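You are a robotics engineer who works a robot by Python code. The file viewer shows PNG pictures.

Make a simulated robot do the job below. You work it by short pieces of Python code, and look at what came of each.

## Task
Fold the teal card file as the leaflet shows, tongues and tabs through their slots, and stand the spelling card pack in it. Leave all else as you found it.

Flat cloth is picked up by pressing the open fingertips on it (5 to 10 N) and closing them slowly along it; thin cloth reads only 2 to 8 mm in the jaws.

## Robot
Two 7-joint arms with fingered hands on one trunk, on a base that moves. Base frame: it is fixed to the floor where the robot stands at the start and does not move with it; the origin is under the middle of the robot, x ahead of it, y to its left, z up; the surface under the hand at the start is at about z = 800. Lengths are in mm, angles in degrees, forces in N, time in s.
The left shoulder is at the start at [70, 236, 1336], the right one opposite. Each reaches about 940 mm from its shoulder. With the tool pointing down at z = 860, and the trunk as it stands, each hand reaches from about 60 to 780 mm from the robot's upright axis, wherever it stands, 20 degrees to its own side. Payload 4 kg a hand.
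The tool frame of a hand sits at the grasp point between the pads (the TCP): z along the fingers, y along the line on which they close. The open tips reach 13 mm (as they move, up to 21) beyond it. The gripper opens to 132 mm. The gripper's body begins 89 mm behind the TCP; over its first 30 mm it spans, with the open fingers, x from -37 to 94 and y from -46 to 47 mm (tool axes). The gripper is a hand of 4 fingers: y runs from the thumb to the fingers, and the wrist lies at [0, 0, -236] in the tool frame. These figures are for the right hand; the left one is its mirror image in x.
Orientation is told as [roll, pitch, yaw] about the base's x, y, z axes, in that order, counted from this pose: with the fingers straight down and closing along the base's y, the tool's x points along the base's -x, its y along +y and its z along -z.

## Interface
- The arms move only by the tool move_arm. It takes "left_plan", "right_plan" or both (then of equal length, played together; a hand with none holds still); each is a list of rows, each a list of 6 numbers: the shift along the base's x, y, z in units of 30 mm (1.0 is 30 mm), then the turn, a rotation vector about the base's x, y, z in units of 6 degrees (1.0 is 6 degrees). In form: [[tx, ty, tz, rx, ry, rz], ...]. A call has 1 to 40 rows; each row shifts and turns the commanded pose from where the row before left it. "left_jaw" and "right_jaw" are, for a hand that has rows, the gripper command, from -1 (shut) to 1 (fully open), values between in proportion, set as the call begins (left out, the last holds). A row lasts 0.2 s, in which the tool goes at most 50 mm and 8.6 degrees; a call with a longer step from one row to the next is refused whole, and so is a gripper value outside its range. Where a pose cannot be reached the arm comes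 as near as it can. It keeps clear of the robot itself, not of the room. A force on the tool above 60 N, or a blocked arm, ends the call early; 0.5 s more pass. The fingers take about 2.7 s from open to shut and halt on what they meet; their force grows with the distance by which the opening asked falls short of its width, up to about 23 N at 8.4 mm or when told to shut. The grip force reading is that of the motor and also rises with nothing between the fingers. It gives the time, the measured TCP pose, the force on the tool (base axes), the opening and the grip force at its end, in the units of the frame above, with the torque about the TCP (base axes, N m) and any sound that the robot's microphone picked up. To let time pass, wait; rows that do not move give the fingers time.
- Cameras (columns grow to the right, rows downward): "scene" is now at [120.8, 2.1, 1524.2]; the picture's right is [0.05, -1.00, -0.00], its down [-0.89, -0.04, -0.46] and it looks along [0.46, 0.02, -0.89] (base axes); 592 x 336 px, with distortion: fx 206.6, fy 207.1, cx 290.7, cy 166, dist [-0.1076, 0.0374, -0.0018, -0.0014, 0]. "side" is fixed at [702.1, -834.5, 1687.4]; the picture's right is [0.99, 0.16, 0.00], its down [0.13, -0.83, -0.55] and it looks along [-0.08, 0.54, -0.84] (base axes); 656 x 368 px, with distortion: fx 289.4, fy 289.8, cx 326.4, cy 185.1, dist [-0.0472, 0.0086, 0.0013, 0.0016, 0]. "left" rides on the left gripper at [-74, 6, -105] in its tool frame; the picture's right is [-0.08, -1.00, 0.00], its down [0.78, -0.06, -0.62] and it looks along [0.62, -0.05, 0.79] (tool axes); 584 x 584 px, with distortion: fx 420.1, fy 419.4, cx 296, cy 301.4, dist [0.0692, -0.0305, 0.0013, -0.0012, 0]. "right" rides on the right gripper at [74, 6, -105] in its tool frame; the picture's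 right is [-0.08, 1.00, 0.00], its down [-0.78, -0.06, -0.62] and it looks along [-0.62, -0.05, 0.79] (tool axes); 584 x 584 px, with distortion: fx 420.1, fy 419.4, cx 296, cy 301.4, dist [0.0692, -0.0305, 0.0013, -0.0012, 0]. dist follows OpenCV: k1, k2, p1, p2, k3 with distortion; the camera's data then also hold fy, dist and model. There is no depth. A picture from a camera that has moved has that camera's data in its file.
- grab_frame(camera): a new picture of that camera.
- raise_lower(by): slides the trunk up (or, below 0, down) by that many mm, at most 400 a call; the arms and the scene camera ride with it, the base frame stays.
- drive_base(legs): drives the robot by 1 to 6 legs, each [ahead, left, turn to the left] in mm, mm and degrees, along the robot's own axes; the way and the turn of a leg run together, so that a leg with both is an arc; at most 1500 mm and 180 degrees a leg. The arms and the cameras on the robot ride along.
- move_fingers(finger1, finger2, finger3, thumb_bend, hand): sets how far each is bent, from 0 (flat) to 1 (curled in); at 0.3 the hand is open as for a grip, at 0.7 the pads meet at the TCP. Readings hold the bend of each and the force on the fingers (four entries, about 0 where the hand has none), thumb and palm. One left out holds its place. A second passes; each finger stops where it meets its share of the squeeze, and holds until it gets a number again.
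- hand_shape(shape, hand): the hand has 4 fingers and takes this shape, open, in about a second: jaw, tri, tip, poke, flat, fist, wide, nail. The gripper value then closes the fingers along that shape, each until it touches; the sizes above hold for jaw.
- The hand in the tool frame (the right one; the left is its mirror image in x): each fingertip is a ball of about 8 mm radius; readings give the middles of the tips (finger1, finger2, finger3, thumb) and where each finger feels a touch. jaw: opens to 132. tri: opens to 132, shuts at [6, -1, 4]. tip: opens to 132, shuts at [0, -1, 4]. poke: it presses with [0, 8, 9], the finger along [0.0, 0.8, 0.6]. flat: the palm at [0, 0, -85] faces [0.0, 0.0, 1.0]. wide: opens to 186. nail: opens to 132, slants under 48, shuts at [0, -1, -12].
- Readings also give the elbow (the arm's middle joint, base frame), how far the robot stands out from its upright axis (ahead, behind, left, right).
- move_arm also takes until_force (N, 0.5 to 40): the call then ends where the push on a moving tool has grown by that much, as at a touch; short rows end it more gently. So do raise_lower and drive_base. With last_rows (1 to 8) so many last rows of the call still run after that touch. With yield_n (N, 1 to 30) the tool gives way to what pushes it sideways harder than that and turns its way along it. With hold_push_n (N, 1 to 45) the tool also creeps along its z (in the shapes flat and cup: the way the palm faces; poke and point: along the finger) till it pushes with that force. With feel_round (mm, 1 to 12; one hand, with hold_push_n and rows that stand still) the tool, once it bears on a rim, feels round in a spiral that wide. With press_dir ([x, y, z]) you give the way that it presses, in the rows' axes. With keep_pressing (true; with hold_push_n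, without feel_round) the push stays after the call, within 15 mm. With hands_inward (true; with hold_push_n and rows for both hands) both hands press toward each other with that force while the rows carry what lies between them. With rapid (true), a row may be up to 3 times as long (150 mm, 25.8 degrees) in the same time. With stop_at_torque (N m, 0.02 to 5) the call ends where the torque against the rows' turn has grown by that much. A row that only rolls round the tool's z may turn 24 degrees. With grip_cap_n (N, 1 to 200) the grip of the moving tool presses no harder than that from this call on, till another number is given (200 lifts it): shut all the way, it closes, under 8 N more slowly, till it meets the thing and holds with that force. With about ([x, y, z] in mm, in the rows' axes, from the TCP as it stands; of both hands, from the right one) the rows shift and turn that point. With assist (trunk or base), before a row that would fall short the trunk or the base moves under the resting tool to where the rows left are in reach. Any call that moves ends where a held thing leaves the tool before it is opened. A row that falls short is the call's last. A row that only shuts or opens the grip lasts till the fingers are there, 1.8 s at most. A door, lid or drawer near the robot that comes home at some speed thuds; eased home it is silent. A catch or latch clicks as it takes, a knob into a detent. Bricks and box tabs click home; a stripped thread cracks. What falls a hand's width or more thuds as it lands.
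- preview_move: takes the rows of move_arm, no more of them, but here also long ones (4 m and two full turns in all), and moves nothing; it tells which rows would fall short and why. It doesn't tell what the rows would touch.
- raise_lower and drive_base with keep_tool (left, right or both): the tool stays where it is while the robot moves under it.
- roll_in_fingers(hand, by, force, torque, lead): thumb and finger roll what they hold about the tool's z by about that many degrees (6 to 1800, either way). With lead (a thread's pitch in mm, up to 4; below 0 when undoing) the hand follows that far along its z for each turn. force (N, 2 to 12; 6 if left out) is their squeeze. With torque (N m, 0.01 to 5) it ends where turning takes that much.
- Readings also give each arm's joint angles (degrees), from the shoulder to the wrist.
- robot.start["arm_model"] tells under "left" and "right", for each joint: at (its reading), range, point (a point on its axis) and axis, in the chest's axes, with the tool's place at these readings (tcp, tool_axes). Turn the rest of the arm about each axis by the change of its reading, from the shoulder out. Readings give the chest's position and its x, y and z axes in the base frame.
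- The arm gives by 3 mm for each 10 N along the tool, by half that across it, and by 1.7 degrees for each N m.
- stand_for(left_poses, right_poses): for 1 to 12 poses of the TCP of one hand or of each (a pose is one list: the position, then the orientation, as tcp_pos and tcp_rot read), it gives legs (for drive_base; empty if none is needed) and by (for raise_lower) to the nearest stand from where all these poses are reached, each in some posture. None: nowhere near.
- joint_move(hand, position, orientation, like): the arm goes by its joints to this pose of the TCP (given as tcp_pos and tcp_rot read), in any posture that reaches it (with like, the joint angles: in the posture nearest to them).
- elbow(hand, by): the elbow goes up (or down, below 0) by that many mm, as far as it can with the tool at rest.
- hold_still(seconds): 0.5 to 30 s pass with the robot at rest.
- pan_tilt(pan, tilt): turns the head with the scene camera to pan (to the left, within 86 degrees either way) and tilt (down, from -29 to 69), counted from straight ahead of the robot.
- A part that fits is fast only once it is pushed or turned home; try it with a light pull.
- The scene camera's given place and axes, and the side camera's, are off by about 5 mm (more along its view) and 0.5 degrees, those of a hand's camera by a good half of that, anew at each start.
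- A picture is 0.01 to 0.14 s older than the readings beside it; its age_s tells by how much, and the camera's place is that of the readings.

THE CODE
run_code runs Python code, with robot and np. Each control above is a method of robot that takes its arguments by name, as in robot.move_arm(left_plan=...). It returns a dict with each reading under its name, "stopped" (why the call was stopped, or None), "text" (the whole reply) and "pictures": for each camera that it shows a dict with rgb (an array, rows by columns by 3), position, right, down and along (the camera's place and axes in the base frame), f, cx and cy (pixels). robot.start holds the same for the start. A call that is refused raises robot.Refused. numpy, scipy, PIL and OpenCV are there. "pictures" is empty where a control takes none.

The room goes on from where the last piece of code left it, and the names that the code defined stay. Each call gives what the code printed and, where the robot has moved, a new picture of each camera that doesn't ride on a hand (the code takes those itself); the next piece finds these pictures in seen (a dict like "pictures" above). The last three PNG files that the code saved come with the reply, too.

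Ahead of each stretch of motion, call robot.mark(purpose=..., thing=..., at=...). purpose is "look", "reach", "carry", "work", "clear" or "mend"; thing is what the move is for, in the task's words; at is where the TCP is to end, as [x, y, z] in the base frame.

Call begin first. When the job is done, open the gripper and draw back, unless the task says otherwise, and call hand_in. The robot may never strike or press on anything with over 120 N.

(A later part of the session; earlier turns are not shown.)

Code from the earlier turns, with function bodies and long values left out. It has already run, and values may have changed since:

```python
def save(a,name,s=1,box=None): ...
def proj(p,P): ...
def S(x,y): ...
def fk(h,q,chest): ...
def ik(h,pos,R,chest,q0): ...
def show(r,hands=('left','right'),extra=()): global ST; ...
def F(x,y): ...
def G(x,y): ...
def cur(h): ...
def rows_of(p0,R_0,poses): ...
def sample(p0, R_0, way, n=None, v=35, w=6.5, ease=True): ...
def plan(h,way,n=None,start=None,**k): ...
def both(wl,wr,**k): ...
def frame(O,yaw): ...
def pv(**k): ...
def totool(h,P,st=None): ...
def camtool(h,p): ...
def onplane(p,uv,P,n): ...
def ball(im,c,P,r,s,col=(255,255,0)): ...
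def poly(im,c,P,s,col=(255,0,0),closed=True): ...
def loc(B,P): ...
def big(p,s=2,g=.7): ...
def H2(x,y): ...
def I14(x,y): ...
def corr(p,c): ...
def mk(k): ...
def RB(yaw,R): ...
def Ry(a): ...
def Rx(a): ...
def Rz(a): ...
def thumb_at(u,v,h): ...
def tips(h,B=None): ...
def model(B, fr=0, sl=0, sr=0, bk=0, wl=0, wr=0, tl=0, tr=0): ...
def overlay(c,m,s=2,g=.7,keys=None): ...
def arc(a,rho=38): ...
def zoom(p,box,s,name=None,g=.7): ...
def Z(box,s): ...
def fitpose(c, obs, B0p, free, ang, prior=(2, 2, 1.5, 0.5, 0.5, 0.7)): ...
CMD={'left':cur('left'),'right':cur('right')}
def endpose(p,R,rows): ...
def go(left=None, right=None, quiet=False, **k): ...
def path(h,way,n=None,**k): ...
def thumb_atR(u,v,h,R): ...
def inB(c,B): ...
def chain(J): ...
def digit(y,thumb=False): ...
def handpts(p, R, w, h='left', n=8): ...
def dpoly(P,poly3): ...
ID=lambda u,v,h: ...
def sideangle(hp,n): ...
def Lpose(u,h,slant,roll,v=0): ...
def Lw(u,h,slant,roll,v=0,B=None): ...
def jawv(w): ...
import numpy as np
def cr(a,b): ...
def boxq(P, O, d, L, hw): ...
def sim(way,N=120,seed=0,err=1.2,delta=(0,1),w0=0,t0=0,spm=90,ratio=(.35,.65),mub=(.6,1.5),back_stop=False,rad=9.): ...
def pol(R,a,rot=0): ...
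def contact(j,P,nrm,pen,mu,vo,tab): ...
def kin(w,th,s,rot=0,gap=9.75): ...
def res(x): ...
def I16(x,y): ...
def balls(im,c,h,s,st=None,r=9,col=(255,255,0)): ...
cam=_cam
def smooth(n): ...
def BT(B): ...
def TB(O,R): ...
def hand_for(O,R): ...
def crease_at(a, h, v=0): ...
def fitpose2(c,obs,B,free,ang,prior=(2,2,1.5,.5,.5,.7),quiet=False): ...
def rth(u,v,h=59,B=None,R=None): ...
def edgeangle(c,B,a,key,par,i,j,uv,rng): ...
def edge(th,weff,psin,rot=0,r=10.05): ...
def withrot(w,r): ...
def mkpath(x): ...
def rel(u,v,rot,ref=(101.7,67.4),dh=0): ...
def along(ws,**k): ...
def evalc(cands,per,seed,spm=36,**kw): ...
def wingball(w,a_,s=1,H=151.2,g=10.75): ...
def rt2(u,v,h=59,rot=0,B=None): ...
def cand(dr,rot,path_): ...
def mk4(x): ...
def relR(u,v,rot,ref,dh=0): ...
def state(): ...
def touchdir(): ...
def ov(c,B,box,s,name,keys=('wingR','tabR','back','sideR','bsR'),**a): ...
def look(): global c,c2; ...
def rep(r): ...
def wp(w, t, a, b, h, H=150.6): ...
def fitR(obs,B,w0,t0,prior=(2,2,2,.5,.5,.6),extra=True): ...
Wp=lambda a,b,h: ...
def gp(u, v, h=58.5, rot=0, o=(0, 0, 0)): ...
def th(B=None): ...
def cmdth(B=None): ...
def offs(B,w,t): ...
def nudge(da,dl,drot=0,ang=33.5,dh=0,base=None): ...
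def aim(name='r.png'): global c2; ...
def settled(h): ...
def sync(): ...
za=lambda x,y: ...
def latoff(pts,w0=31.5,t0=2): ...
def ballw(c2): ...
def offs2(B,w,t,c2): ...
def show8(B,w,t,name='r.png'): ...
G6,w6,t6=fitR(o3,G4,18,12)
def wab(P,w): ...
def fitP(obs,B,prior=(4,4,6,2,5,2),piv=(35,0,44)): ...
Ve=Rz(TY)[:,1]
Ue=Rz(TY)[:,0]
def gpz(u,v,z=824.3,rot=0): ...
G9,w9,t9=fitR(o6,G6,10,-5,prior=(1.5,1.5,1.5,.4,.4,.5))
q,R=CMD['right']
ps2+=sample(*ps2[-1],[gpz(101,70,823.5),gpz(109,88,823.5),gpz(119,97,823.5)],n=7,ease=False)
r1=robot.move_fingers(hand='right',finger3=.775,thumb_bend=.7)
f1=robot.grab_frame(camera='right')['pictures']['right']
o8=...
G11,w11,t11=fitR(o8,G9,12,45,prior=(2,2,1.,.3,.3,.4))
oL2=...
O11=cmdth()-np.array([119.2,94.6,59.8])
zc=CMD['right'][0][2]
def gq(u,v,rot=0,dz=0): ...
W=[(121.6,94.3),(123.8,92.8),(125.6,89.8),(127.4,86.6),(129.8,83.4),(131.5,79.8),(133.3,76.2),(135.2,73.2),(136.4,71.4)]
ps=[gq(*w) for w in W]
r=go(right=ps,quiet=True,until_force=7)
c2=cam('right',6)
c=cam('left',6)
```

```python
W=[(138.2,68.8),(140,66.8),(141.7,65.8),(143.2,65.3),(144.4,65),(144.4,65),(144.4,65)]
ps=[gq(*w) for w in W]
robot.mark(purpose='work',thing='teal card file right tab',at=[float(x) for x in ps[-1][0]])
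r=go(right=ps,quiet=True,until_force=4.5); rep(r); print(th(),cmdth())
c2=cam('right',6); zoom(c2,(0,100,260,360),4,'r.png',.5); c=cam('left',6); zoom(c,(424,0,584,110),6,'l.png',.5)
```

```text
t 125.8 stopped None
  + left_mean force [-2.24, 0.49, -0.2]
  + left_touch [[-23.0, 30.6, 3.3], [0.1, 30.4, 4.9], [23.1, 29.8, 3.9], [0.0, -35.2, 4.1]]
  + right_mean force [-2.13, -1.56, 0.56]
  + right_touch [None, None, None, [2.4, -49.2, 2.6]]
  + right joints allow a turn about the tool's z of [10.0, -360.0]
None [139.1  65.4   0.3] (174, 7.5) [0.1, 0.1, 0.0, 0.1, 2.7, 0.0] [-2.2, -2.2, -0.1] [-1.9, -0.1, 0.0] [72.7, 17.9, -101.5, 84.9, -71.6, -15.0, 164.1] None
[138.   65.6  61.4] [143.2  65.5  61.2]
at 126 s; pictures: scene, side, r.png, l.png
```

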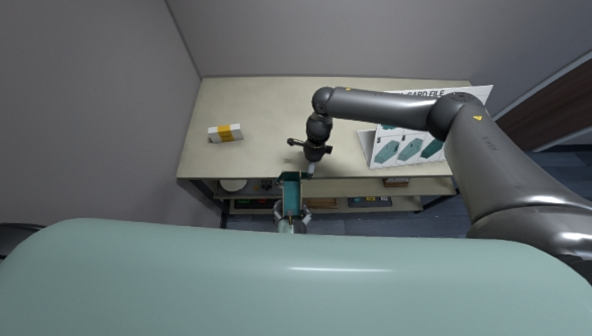

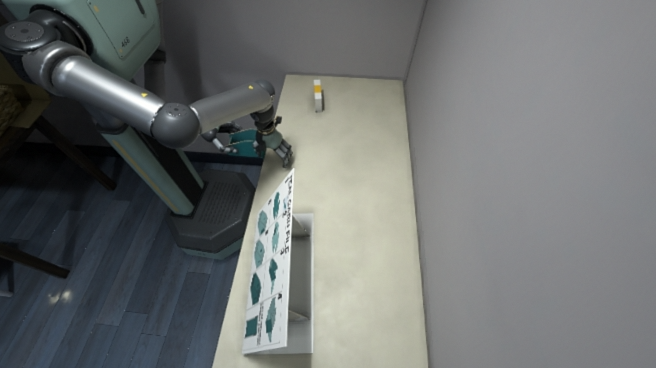

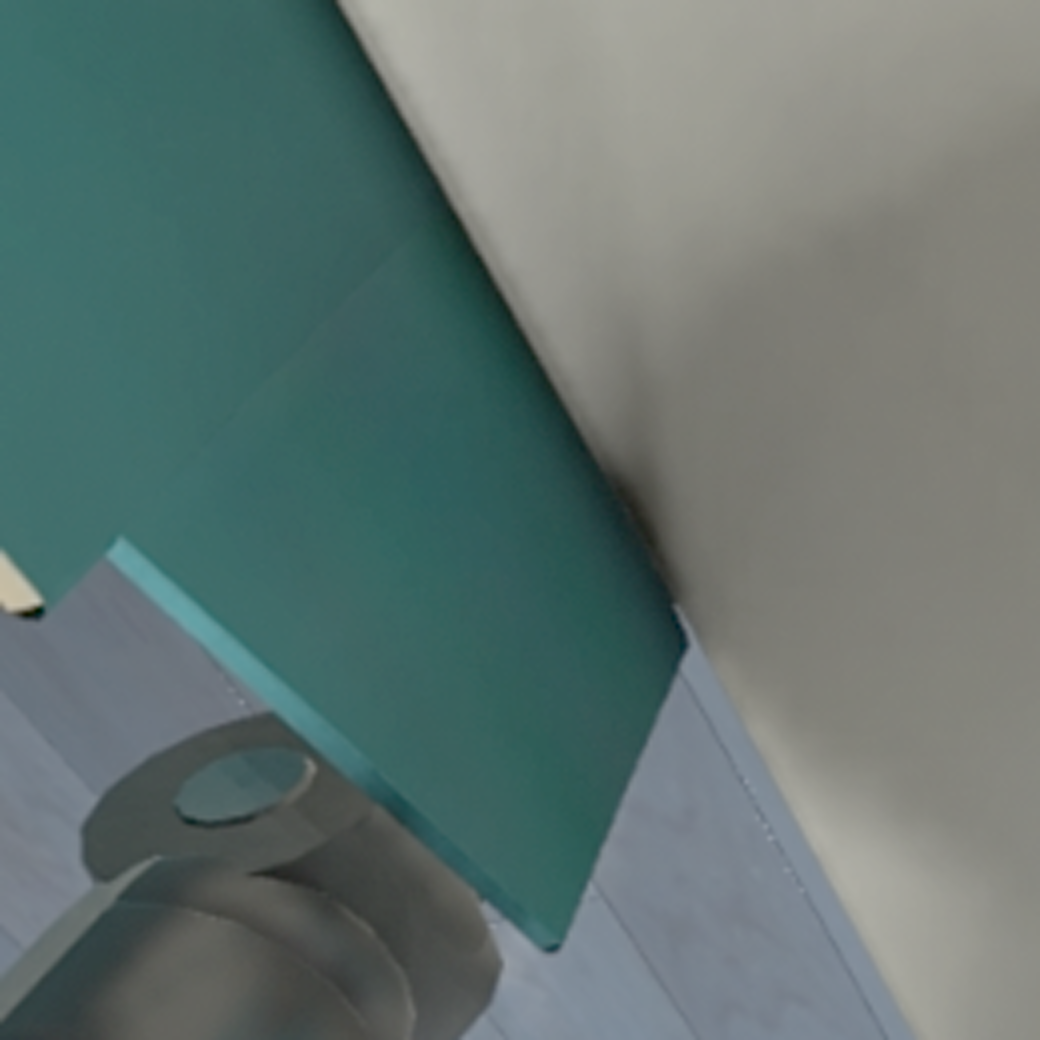

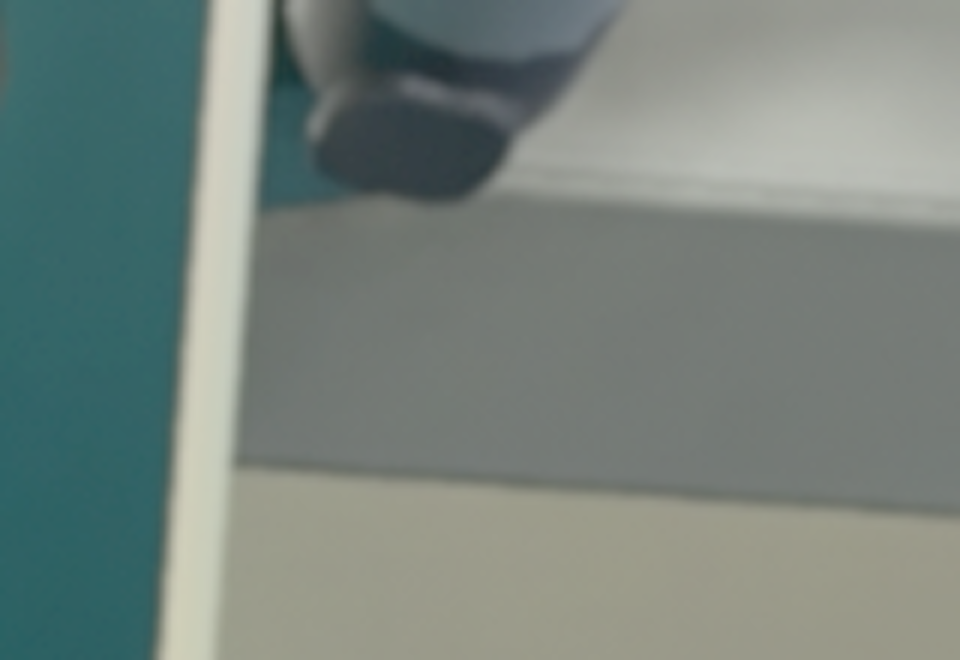

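```python
ps=[gq(146,64.8),gq(146.5,64.8),gq(143,65.5)]
wb=lambda w,a_: (wingball(w,a_)[0]-.6,wingball(w,a_)[1])
way=[gq(137,69),gq(132,75),gq(128,83,-4),gq(131,91,-10),gq(146,92,-20),gq(157,83,-27),gq(157.5,75,-30)]+[gq(*wb(w,a_),-30) for w,a_ in ((16,34),(30,32),(50,28.5))]+[gq(*wb(60,26.5),-27),gq(*wb(66,25.5),-25)]
ps+=sample(*ps[-1],way,v=7.5)
print(len(ps),pv(right_plan=rows_of(*CMD['right'],ps)), wb(66,25.5))
robot.mark(purpose='work',thing='teal card file right wing',at=[float(x) for x in ps[-1][0]])
r=go(right=ps+[ps[-1]],quiet=True); rep(r); print(th(),cmdth())
c2=cam('right',10); zoom(c2,(0,150,300,450),4,'r.png',.5); c=cam('left',6); zoom(c,(130,0,530,160),3,'l.png',.5)
```

```text
19 ['every row is in reach'] (np.float64(131.67700974317853), np.float64(55.19239806809087))
t 130.0 stopped None
  + left_touch [[-23.3, 29.5, 3.9], [0.0, 30.3, 4.7], [22.3, 30.0, 3.9], [0.0, -35.4, 4.0]]
  + right_touch [None, None, None, [10.2, -59.9, -18.1]]
  + right joints allow a turn about the tool's z of [30.0, -340.0]
None [131.9  55.5  -1.7] (46, 25.6) [0.0, 0.0, 0.0, 0.0, 0.9, 0.1] [0.7, -1.7, 0.6] [-2.8, 0.6, -0.3] [74.1, 13.3, -104.4, 85.1, -70.5, -14.2, 144.2] None
[130.9  55.7  59.3] [130.5  55.7  61.1]
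at 130 s; pictures: scene, side, r.png, l.png
```

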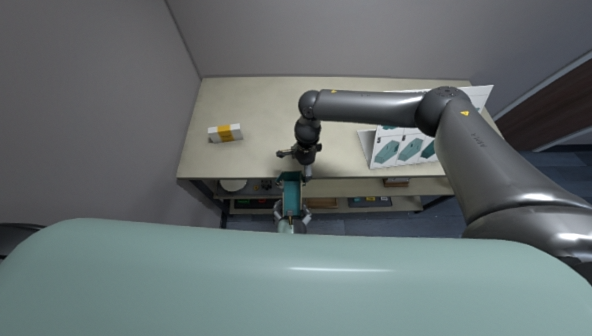

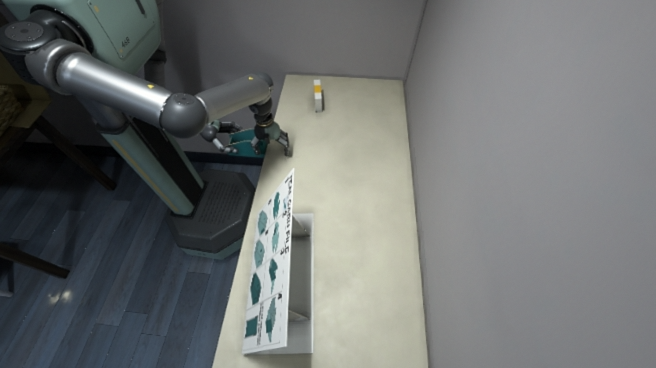

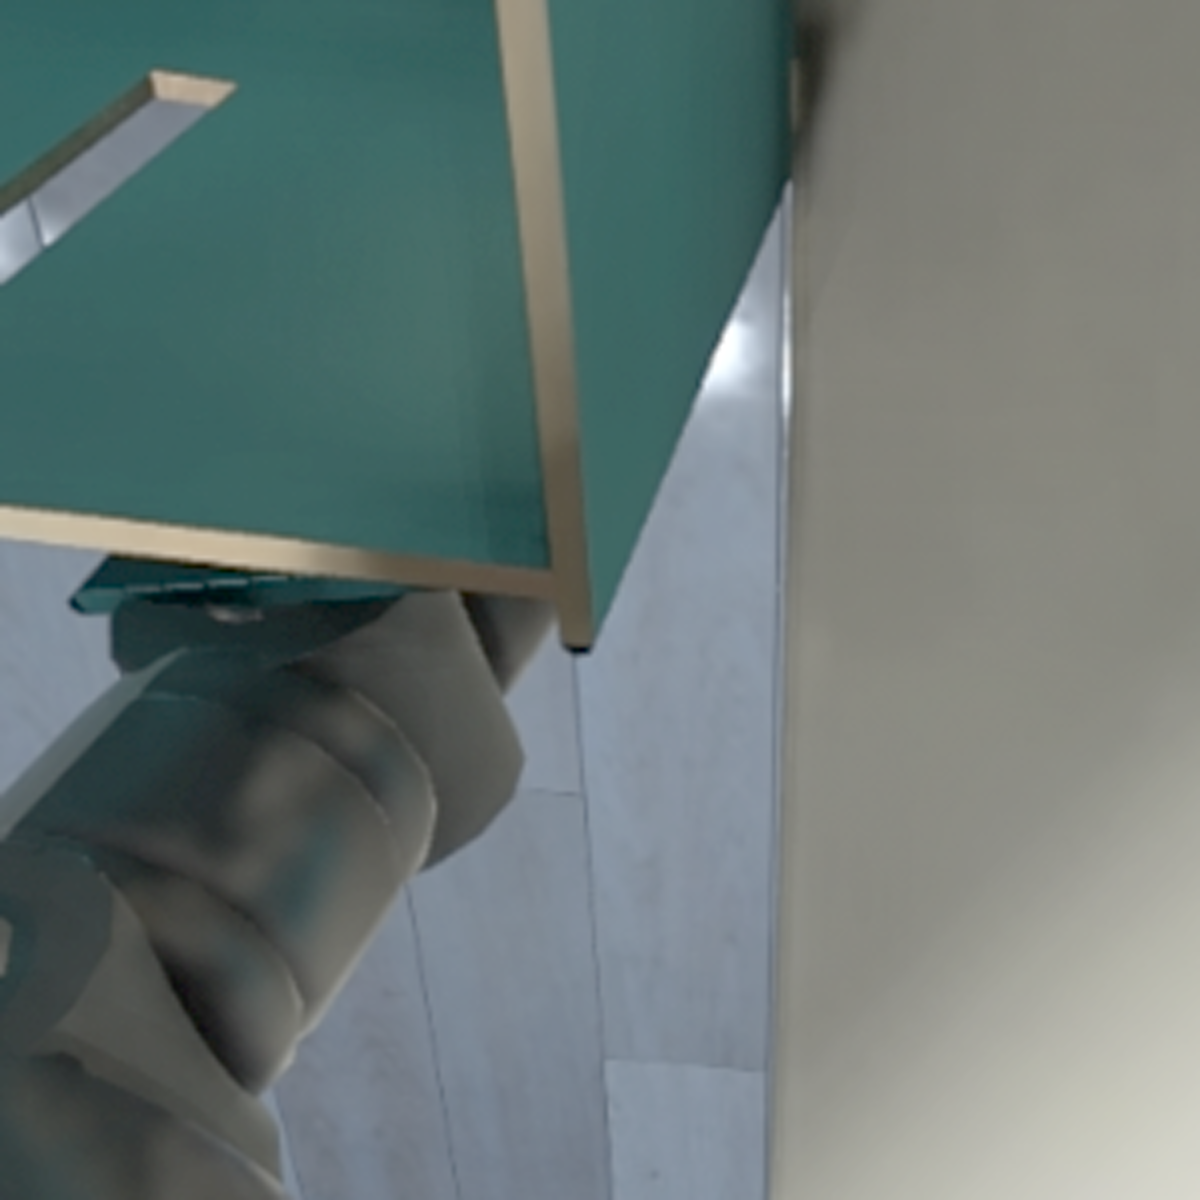

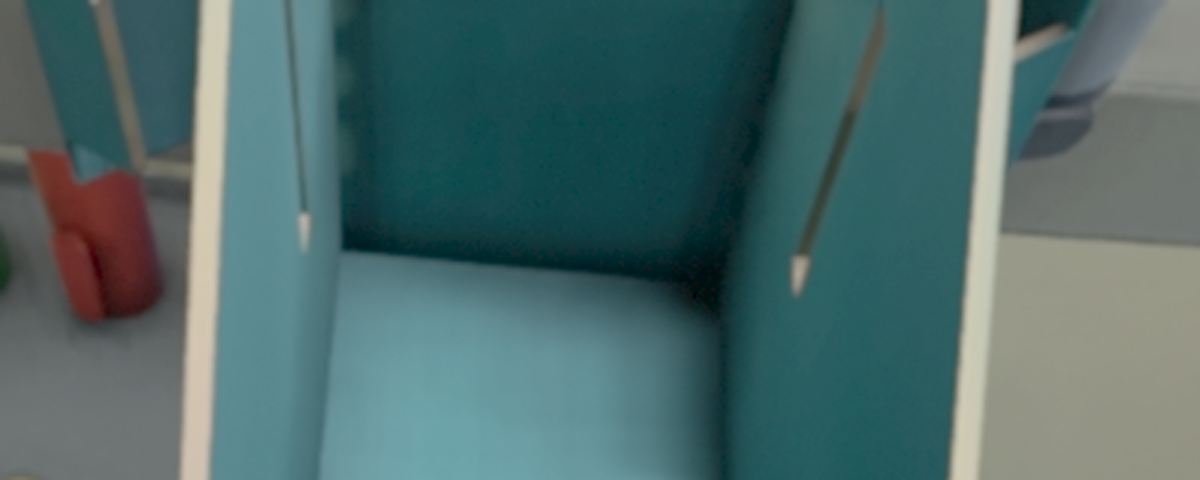

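```python
zr=Z((0,150),4); c=cam('left',14); zoom(c,(440,0,520,60),14,'l.png',.45)
o9=[((108,-30.9,43.1),zr(152,70),c2),((113.6,-30.9,43.1),zr(238,85),c2),((149.5,-30.9,96.1),zr(549,570),c2),((150.6,-34.8,96.5),zr(577,648),c2),(Wp(40,0,78.2),zr(75,604),c2)]
G12,w12,_=fitR(o9,G11,72,90,prior=(2,2,1.5,.4,.4,.5)); print(w12)
zl=Z((130,0),3)
oL3=[((108,-30.9,43.1),zl(797,296),c),((149.5,30.9,2.2),zl(341,251),c),((108,30.9,43.1),zl(305,252),c),((-12.6,32,57.1),H2(361,843),c),((-12.6,-32,57.1),H2(866,864),c),((0,30.4,51.6),H2(392,742),c),((0,-30.4,51.6),H2(835,762),c)]
BL=fitP(oL3,G6,prior=(4,4,4,2,2,2))
for w in (68,72,76):
  for t in (80,90,100):
    P=proj(c,[BL(*wp(w,t,40.01,0,72.4)),BL(*wp(w,t,53.3,0,68.7))]); q=(P-[440,0]+.5)*14-.5
    print(w,t,q.ravel(),'slope %.2f'%((q[1,1]-q[0,1])/(q[1,0]-q[0,0])),np.round(wp(w,t,53.3,0,58),1))
```

```text
d [-1.6  0.8  1.6  0.1  0.8  0.  65.8 90. ] res [0.8 0.5 1.1 2.6 0.2]
65.83240000413679
d [ 0.4 -3.5 -3.5  1.5 -1.2 -0.5] res [0.3 0.5 1.1 1.2 0.8 1.9 2.9]
68 80 [641.  181.   94.5 532.9] slope -0.64 [106.5 -38.7  59.1]
68 90 [640.9 180.9  42.8 458.5] slope -0.46 [108.5 -37.7  59.1]
68 100 [640.9 180.8   7.4 381.1] slope -0.32 [110.7 -37.   59.1]
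72 80 [529.4 202.6 -40.2 526.1] slope -0.57 [106.3 -35.6  59.1]
72 90 [529.3 202.5 -85.1 449.8] slope -0.40 [108.4 -34.7  59.1]
72 100 [ 529.3  202.5 -113.3  371.5] slope -0.26 [110.7 -34.2  59.1]
76 80 [ 413.8  217.8 -175.8  511.8] slope -0.50 [106.4 -32.5  59.1]
76 90 [ 413.8  217.7 -213.7  434.1] slope -0.34 [108.6 -31.8  59.1]
76 100 [ 413.7  217.7 -234.4  355.3] slope -0.21 [110.9 -31.4  59.1]
at 130 s; pictures: l.png
```

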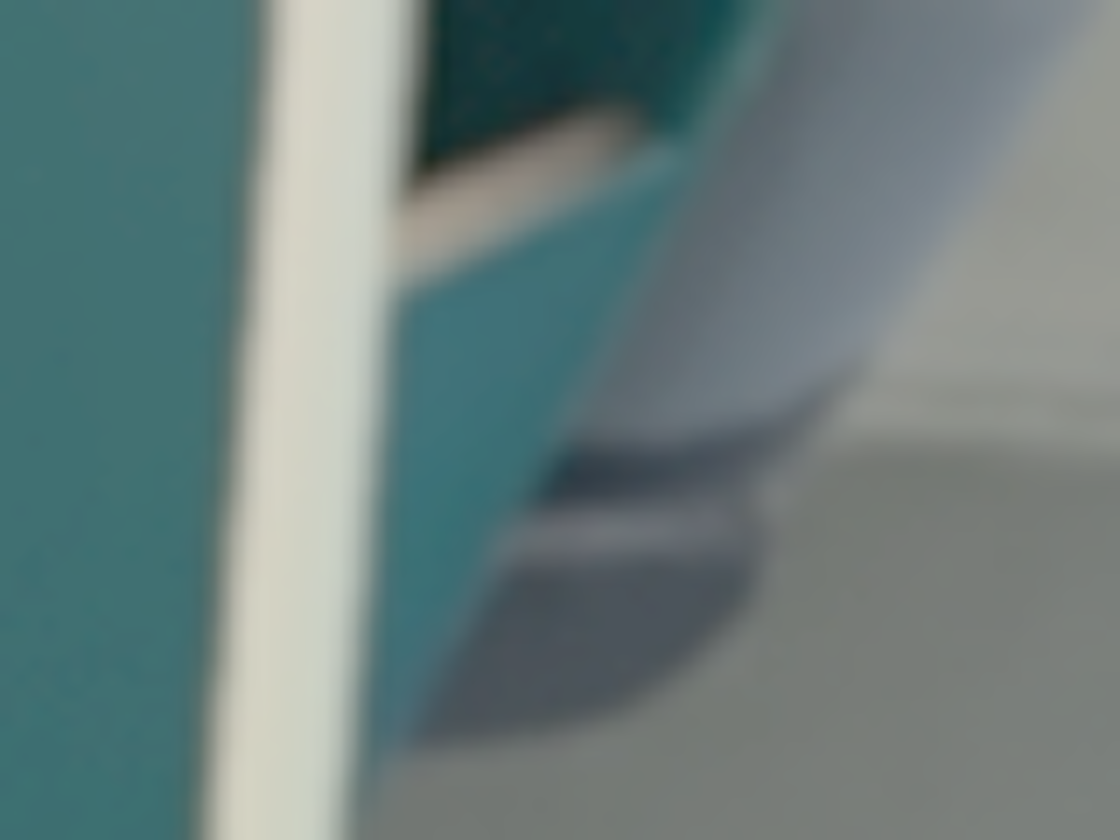

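```python
pL,RL=CMD['left']; pLflush=pL.copy()
ws=[(131.8,55.2),(132,55.2),(132,55.2),(131.9,54),(131.7,52.5),(131.5,51),(131.3,49.5),(131.1,48.3),(131.1,48.3)]
ps=[gq(*w,-24) for w in ws]
robot.mark(purpose='work',thing='teal card file right tab',at=[float(x) for x in ps[-1][0]])
r=go(left=[(pL-Ue*1.3,RL),(pL-Ue*2.3,RL)],right=ps,quiet=True,until_force=3.5); rep(r); print(th(),cmdth())
c2=cam('right',10); zoom(c2,(0,150,300,450),4,'r.png',.5); c=cam('left',6); zoom(c,(130,0,530,160),3,'l.png',.5)
```

```text
t 132.0 stopped None
  + left_touch [[-22.6, 30.0, 3.6], [0.1, 30.4, 5.1], [23.1, 30.0, 3.9], [-0.5, -34.7, 4.1]]
  + right_touch [None, None, None, [9.9, -58.2, -19.6]]
  + left joints allow a turn about the tool's z of [260.0, -40.0]
  + right joints allow a turn about the tool's z of [30.0, -340.0]
None [132.5  50.5   0. ] (60, 25.5) [0.0, 0.0, 0.0, 0.0, 1.0, 0.1] [-0.5, -0.4, 0.1] [-0.7, 1.7, -0.8] [74.5, 12.5, -105.0, 84.8, -70.3, -13.6, 145.6] None
[131.6  50.7  61.1] [129.9  48.8  61.1]
at 132 s; pictures: scene, side, r.png, l.png
```

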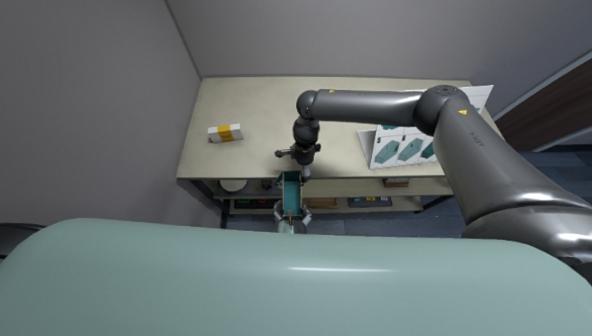

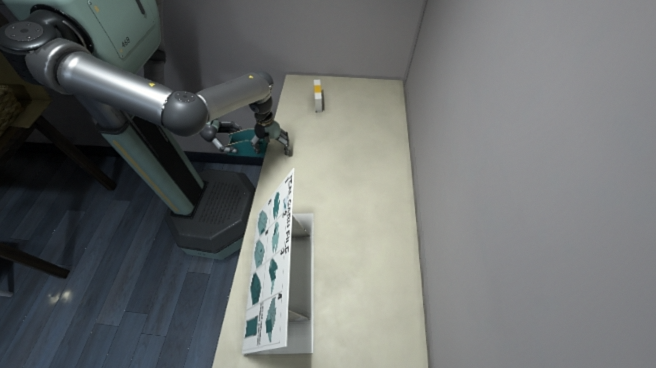

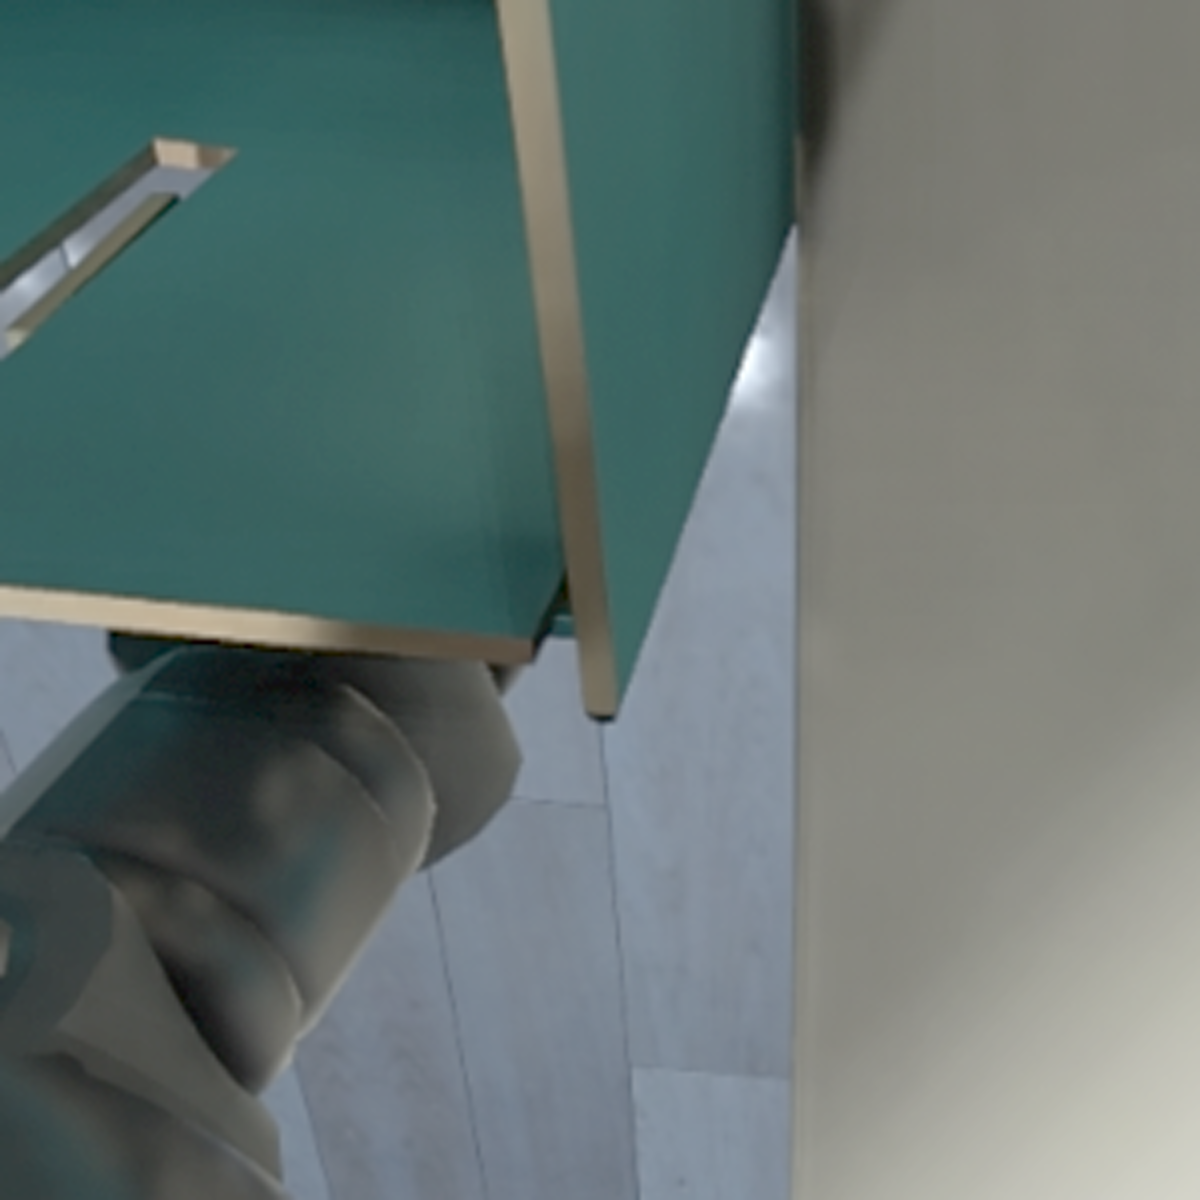

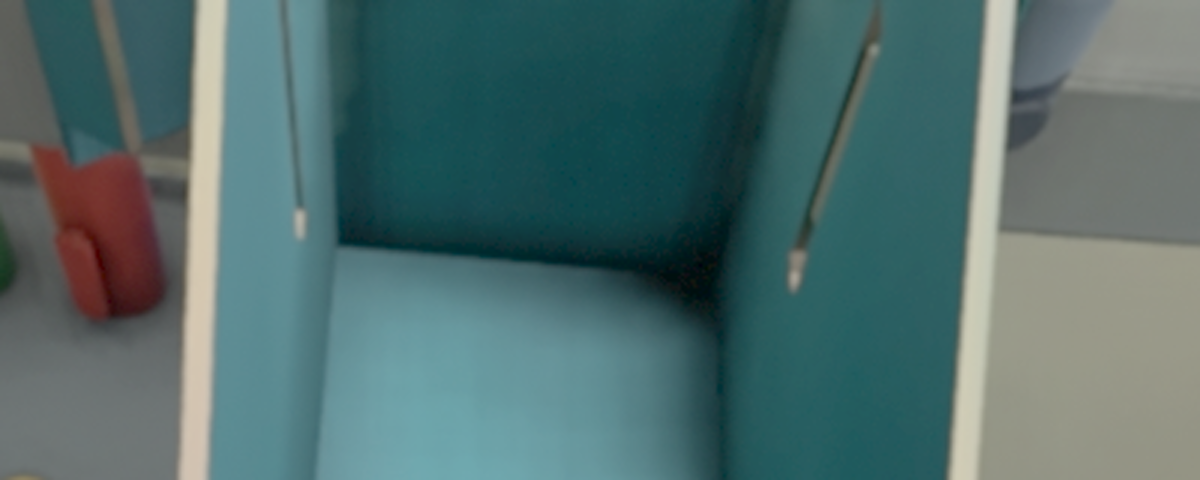

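```python
pL,RL=CMD['left']
ws=[(130.6,47),(130.2,45.7),(129.8,44.4),(129.5,43.2),(129.4,42),(129.4,41),(129.4,40),(129.4,39)]
ps=[gq(*w,-24,dz=-1) for w in ws]
robot.mark(purpose='work',thing='teal card file right tab',at=[float(x) for x in ps[-1][0]])
r=go(left=[(pL+Ue*.7,RL),(pL+Ue*1.3,RL)],right=ps,quiet=True,until_force=3.5); rep(r); print(th(),cmdth()); print([l for l in r['text'].split('\n') if 'heard' in l])
c2=cam('right',10); zoom(c2,(0,150,300,450),4,'r.png',.5); c=cam('left',6); zoom(c,(130,0,530,160),3,'l.png',.5)
```

```text
t 134.1 stopped None
  + left_touch [[-22.5, 29.7, 3.3], [0.0, 29.1, 5.1], [22.4, 29.3, 3.9], [0.2, -34.0, 4.1]]
  + right_touch [None, None, None, [8.7, -55.2, -18.9]]
  + left joints allow a turn about the tool's z of [260.0, -40.0]
  + right joints allow a turn about the tool's z of [30.0, -340.0]
  + heard click
None [128.1  42.1  -1.9] (67, 25.6) [0.0, 0.0, 0.0, 0.0, 3.8, 0.0] [0.9, -4.0, 0.4] [-1.8, 4.1, 0.1] [74.2, 11.2, -104.8, 84.3, -70.6, -13.9, 146.2] click
[127.3  42.2  59.1] [128.2  39.5  60. ]
['heard: click']
at 134 s; pictures: scene, side, r.png, l.png
```

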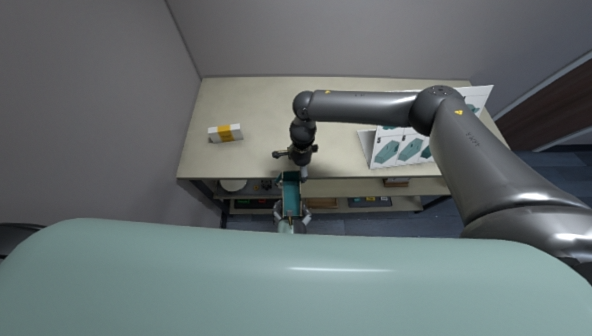

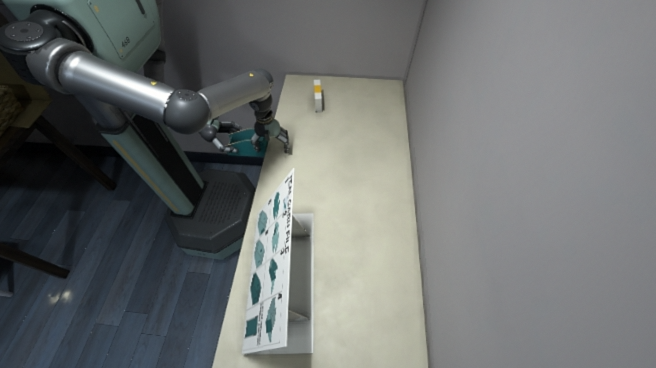

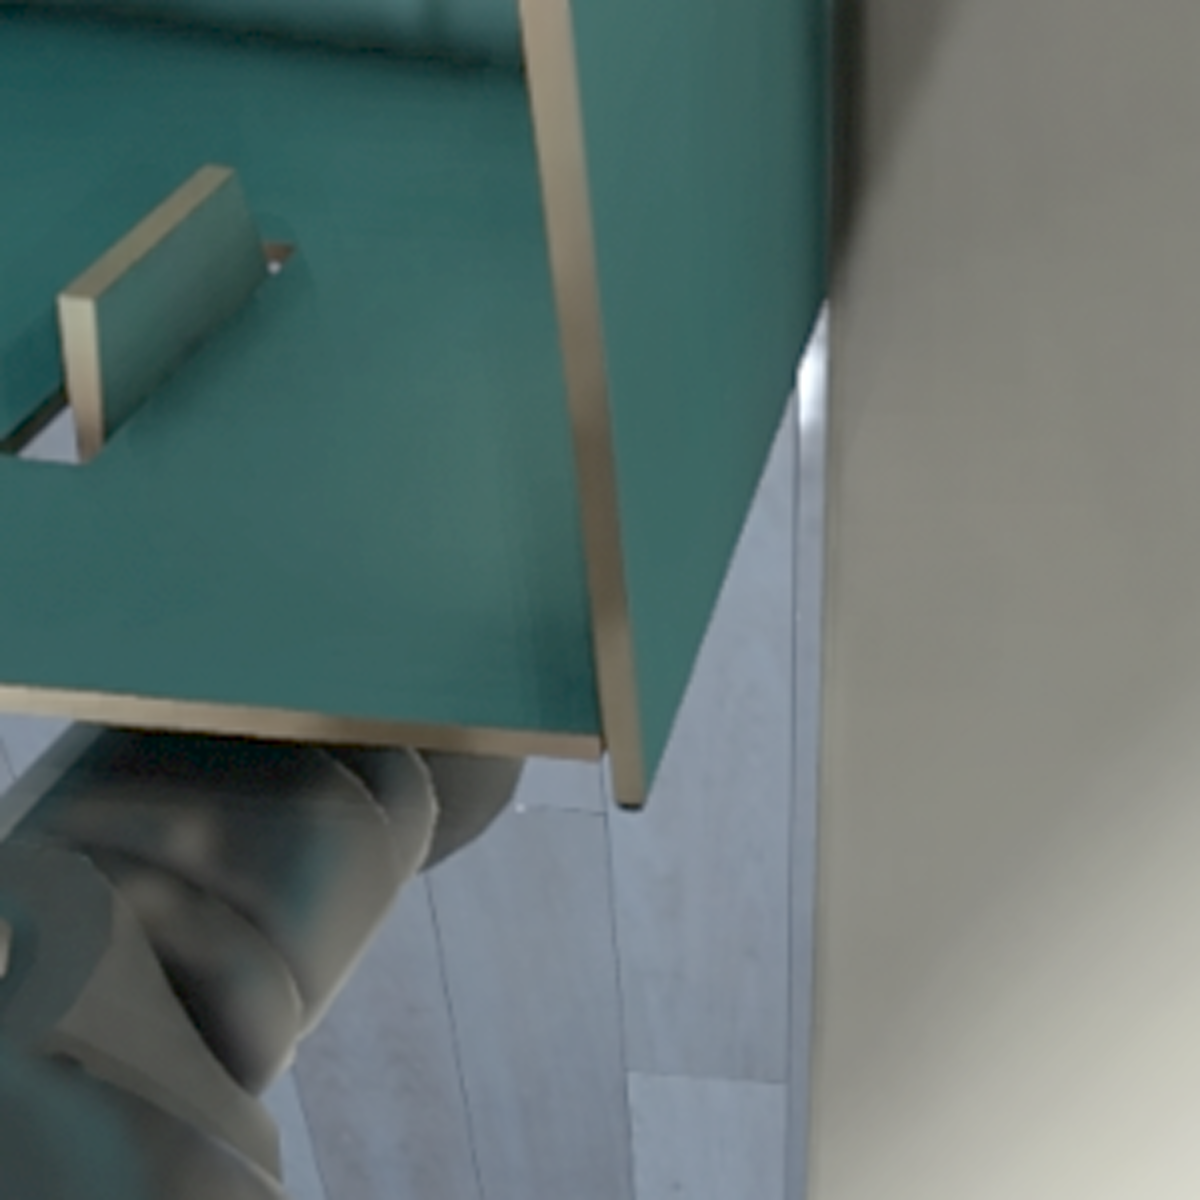

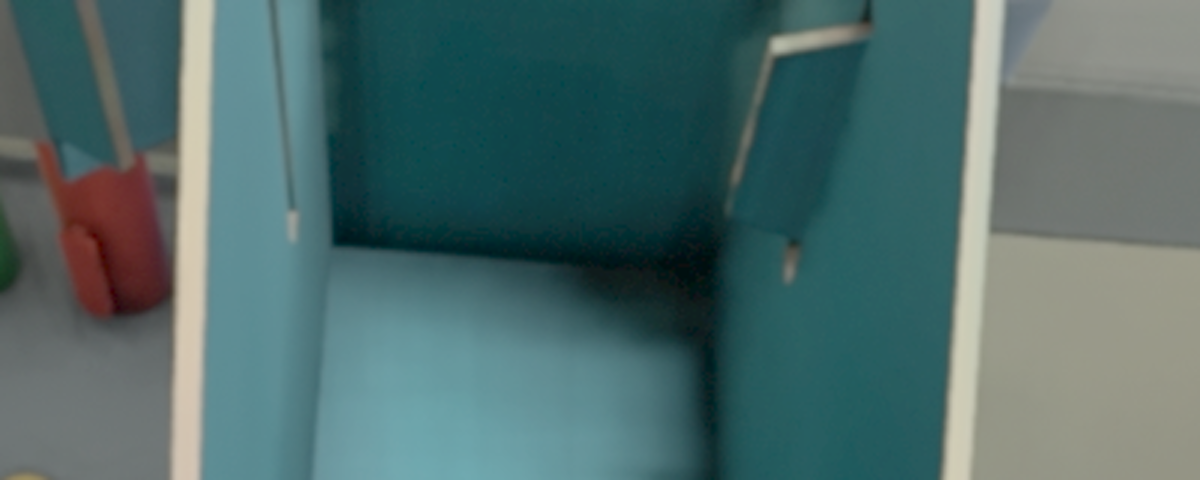

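```python
def gl(u,v,rot=-12,dz=0): return gq(u,-v,rot,dz)     # v to the left; rot -12 is square to the file
wl_=lambda w,a_: (wingball(w,a_)[0]-.6,wingball(w,a_)[1]+1.0)
way=[gq(131,50,-24),gq(148,57,-22,1),gq(172,50,-18,2),gq(179,20,-15,2),gl(179,22,-13,2),gl(171,54,-12,2),gl(154,70,-12,1),gl(143,68.5),gl(*wl_(52,28.5)),gl(*wl_(60,26.5)),gl(*wl_(65,25.5))]
ps=sample(*CMD['right'],way[:8],v=17,ease=True); ps+=sample(*ps[-1],way[8:],v=5,ease=False)
print(len(ps),pv(right_plan=rows_of(*CMD['right'],ps)),wl_(65,25.5))
robot.mark(purpose='mend',thing='teal card file left wing',at=[float(x) for x in ps[-1][0]])
r=go(right=ps+[ps[-1]],quiet=True); rep(r); print(th(),cmdth())
c2=cam('right',12); save(big(c2,2,.5),'R.png'); c=cam('left',10); zoom(c,(130,0,530,160),3,'l.png',.5)
```

```text
18 ['every row is in reach'] (np.float64(132.03229774427794), np.float64(56.51957438503182))
t 138.1 stopped None
  + left_touch [[-23.0, 29.6, 3.3], [0.0, 29.5, 4.8], [22.8, 29.6, 4.4], [0.2, -34.6, 3.5]]
  + right_touch [None, None, None, [-9.8, -61.2, -19.7]]
  + right joints allow a turn about the tool's z of [20.0, -360.0]
None [130.5 -56.7  -2.7] (309, 27.3) [0.0, 0.0, 0.0, 0.0, 0.3, 0.0] [-0.3, 0.2, 0.9] [-0.4, 1.0, -0.2] [71.8, -2.1, -102.3, 71.4, -73.0, -13.8, 159.2] None
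[130.5 -56.5  58.2] [130.8 -56.   60.6]
at 138 s; pictures: scene, side, R.png, l.png
```

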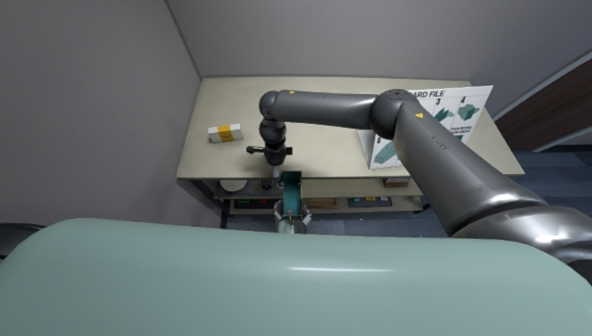

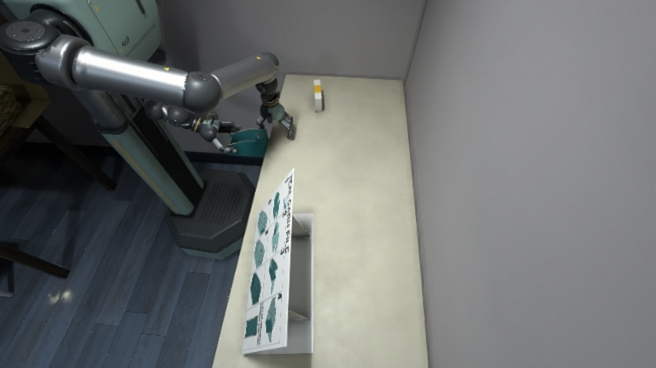

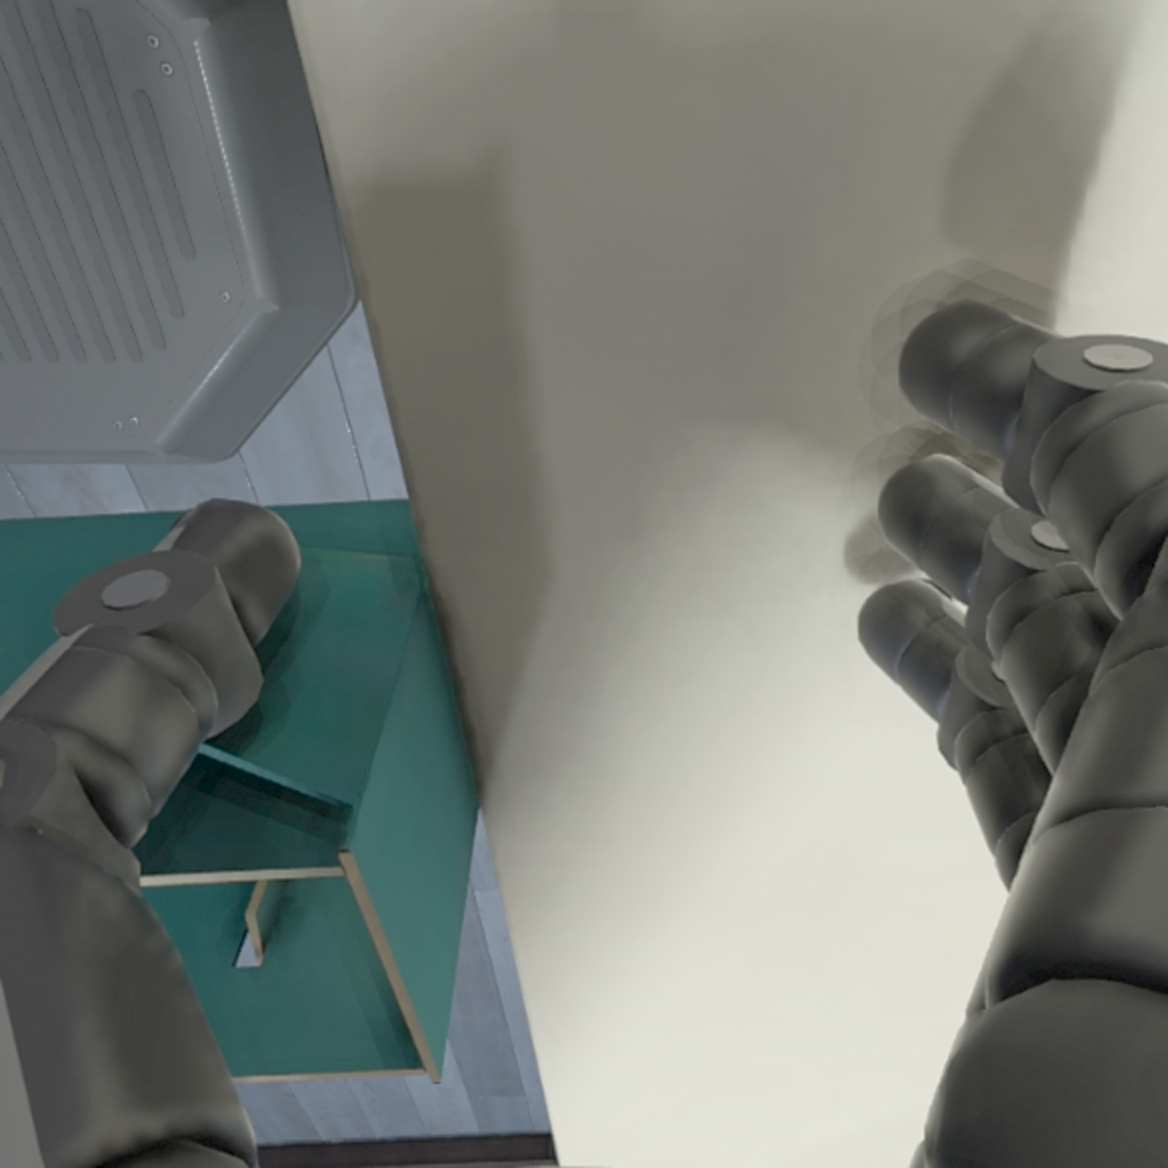

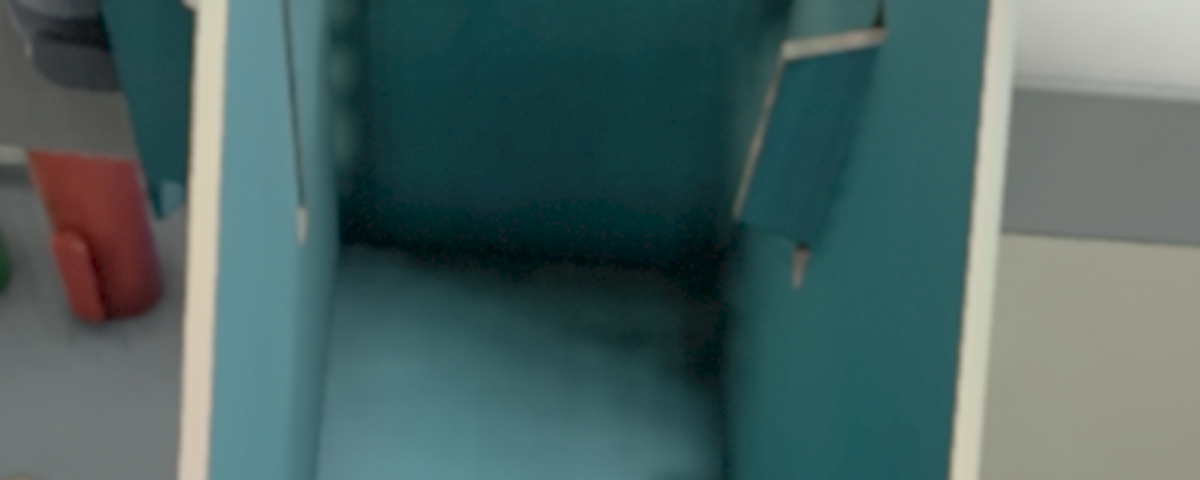

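```python
oL3=[((108,-30.9,43.1),H2(792,197),c),((149.5,30.9,2.2),H2(486,168),c),((108,30.9,43.1),H2(463,166),c),((-12.6,32,57.1),H2(361,843),c),((-12.6,-32,57.1),H2(866,864),c),((0,30.4,51.6),H2(392,742),c),((0,-30.4,51.6),H2(835,762),c)]
BL=fitP(oL3,G6,prior=(4,4,4,2,2,2))
wpl=lambda *a:tuple(np.array(wp(*a))*[1,-1,1])
for w in (48,52,56):
  for t in (80,90,100):
    P=proj(c,[BL(*wpl(w,t,53.3,0,47.9)),BL(*wpl(w,t,40.01,-1.1,44.9)),BL(*wpl(w,t,40,-1.1,38.6))])*2+.5
    print(w,t,P.ravel(),'slope %.2f'%((P[0,1]-P[1,1])/(P[0,0]-P[1,0])))
print('seen',354,112,307,96,313,119,16/47)
zoom(c,(150,0,210,90),12,'l.png',.5)
```

```text
d [ 1.9 -2.8 -2.1  1.7 -1.3 -0.5] res [0.2 0.6 0.8 1.5 1.2 1.5 2.8]
48 80 [329.2 113.2 288.3  79.8 298.6 104.8] slope 0.82
48 90 [340.2 107.3 289.   80.5 298.6 104.8] slope 0.52
48 100 [349.6 100.  289.7  81.1 298.6 104.8] slope 0.32
52 80 [345.  120.4 299.4  89.1 308.7 113.7] slope 0.68
52 90 [355.4 113.9 300.1  89.8 308.7 113.7] slope 0.44
52 100 [364.  106.1 300.9  90.3 308.7 113.7] slope 0.25
56 80 [361.5 126.8 311.3  97.9 319.7 122.1] slope 0.58
56 90 [371.2 119.7 312.1  98.5 319.7 122.1] slope 0.36
56 100 [378.9 111.4 313.   99.  319.7 122.1] slope 0.19
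seen 354 112 307 96 313 119 0.3404255319148936
at 138 s; pictures: l.png
```

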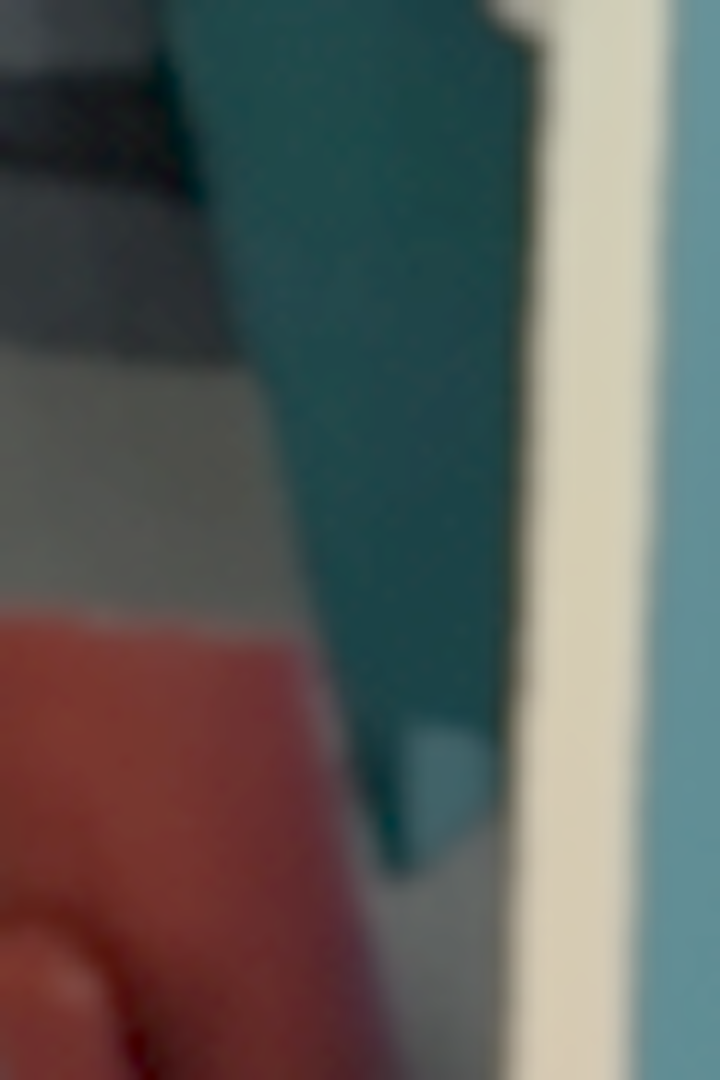

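```python
ps=[gl(*w) for w in [(132.1,55.2),(132.1,53.8),(132,52.4),(131.9,51.1),(131.8,50),(131.8,50)]]
robot.mark(purpose='mend',thing='teal card file left tab',at=[float(x) for x in ps[-1][0]])
r=go(right=ps,quiet=True,until_force=1.8); rep(r); print(th(),cmdth())
c2=cam('right',8); zoom(c2,(30,330,280,560),4,'r.png',.5); c=cam('left',8); zoom(c,(150,0,470,110),4,'l.png',.5)
```

```text
t 139.5 stopped None
  + left_touch [[-22.9, 29.6, 3.9], [1.2, 29.2, 5.2], [23.0, 29.7, 3.8], [-0.4, -35.0, 3.5]]
  + right_touch [None, None, None, [-10.2, -59.2, -19.1]]
  + right joints allow a turn about the tool's z of [20.0, -360.0]
None [128.7 -50.2  -1.1] (288, 25.5) [0.1, 0.1, 0.0, 0.1, 0.6, 0.0] [0.1, -0.1, 0.6] [-1.3, -0.4, 0.0] [71.9, -1.0, -102.2, 72.4, -73.0, -14.0, 159.2] None
[128.6 -50.   59.8] [130.6 -49.5  60.6]
at 140 s; pictures: scene, side, r.png, l.png
```

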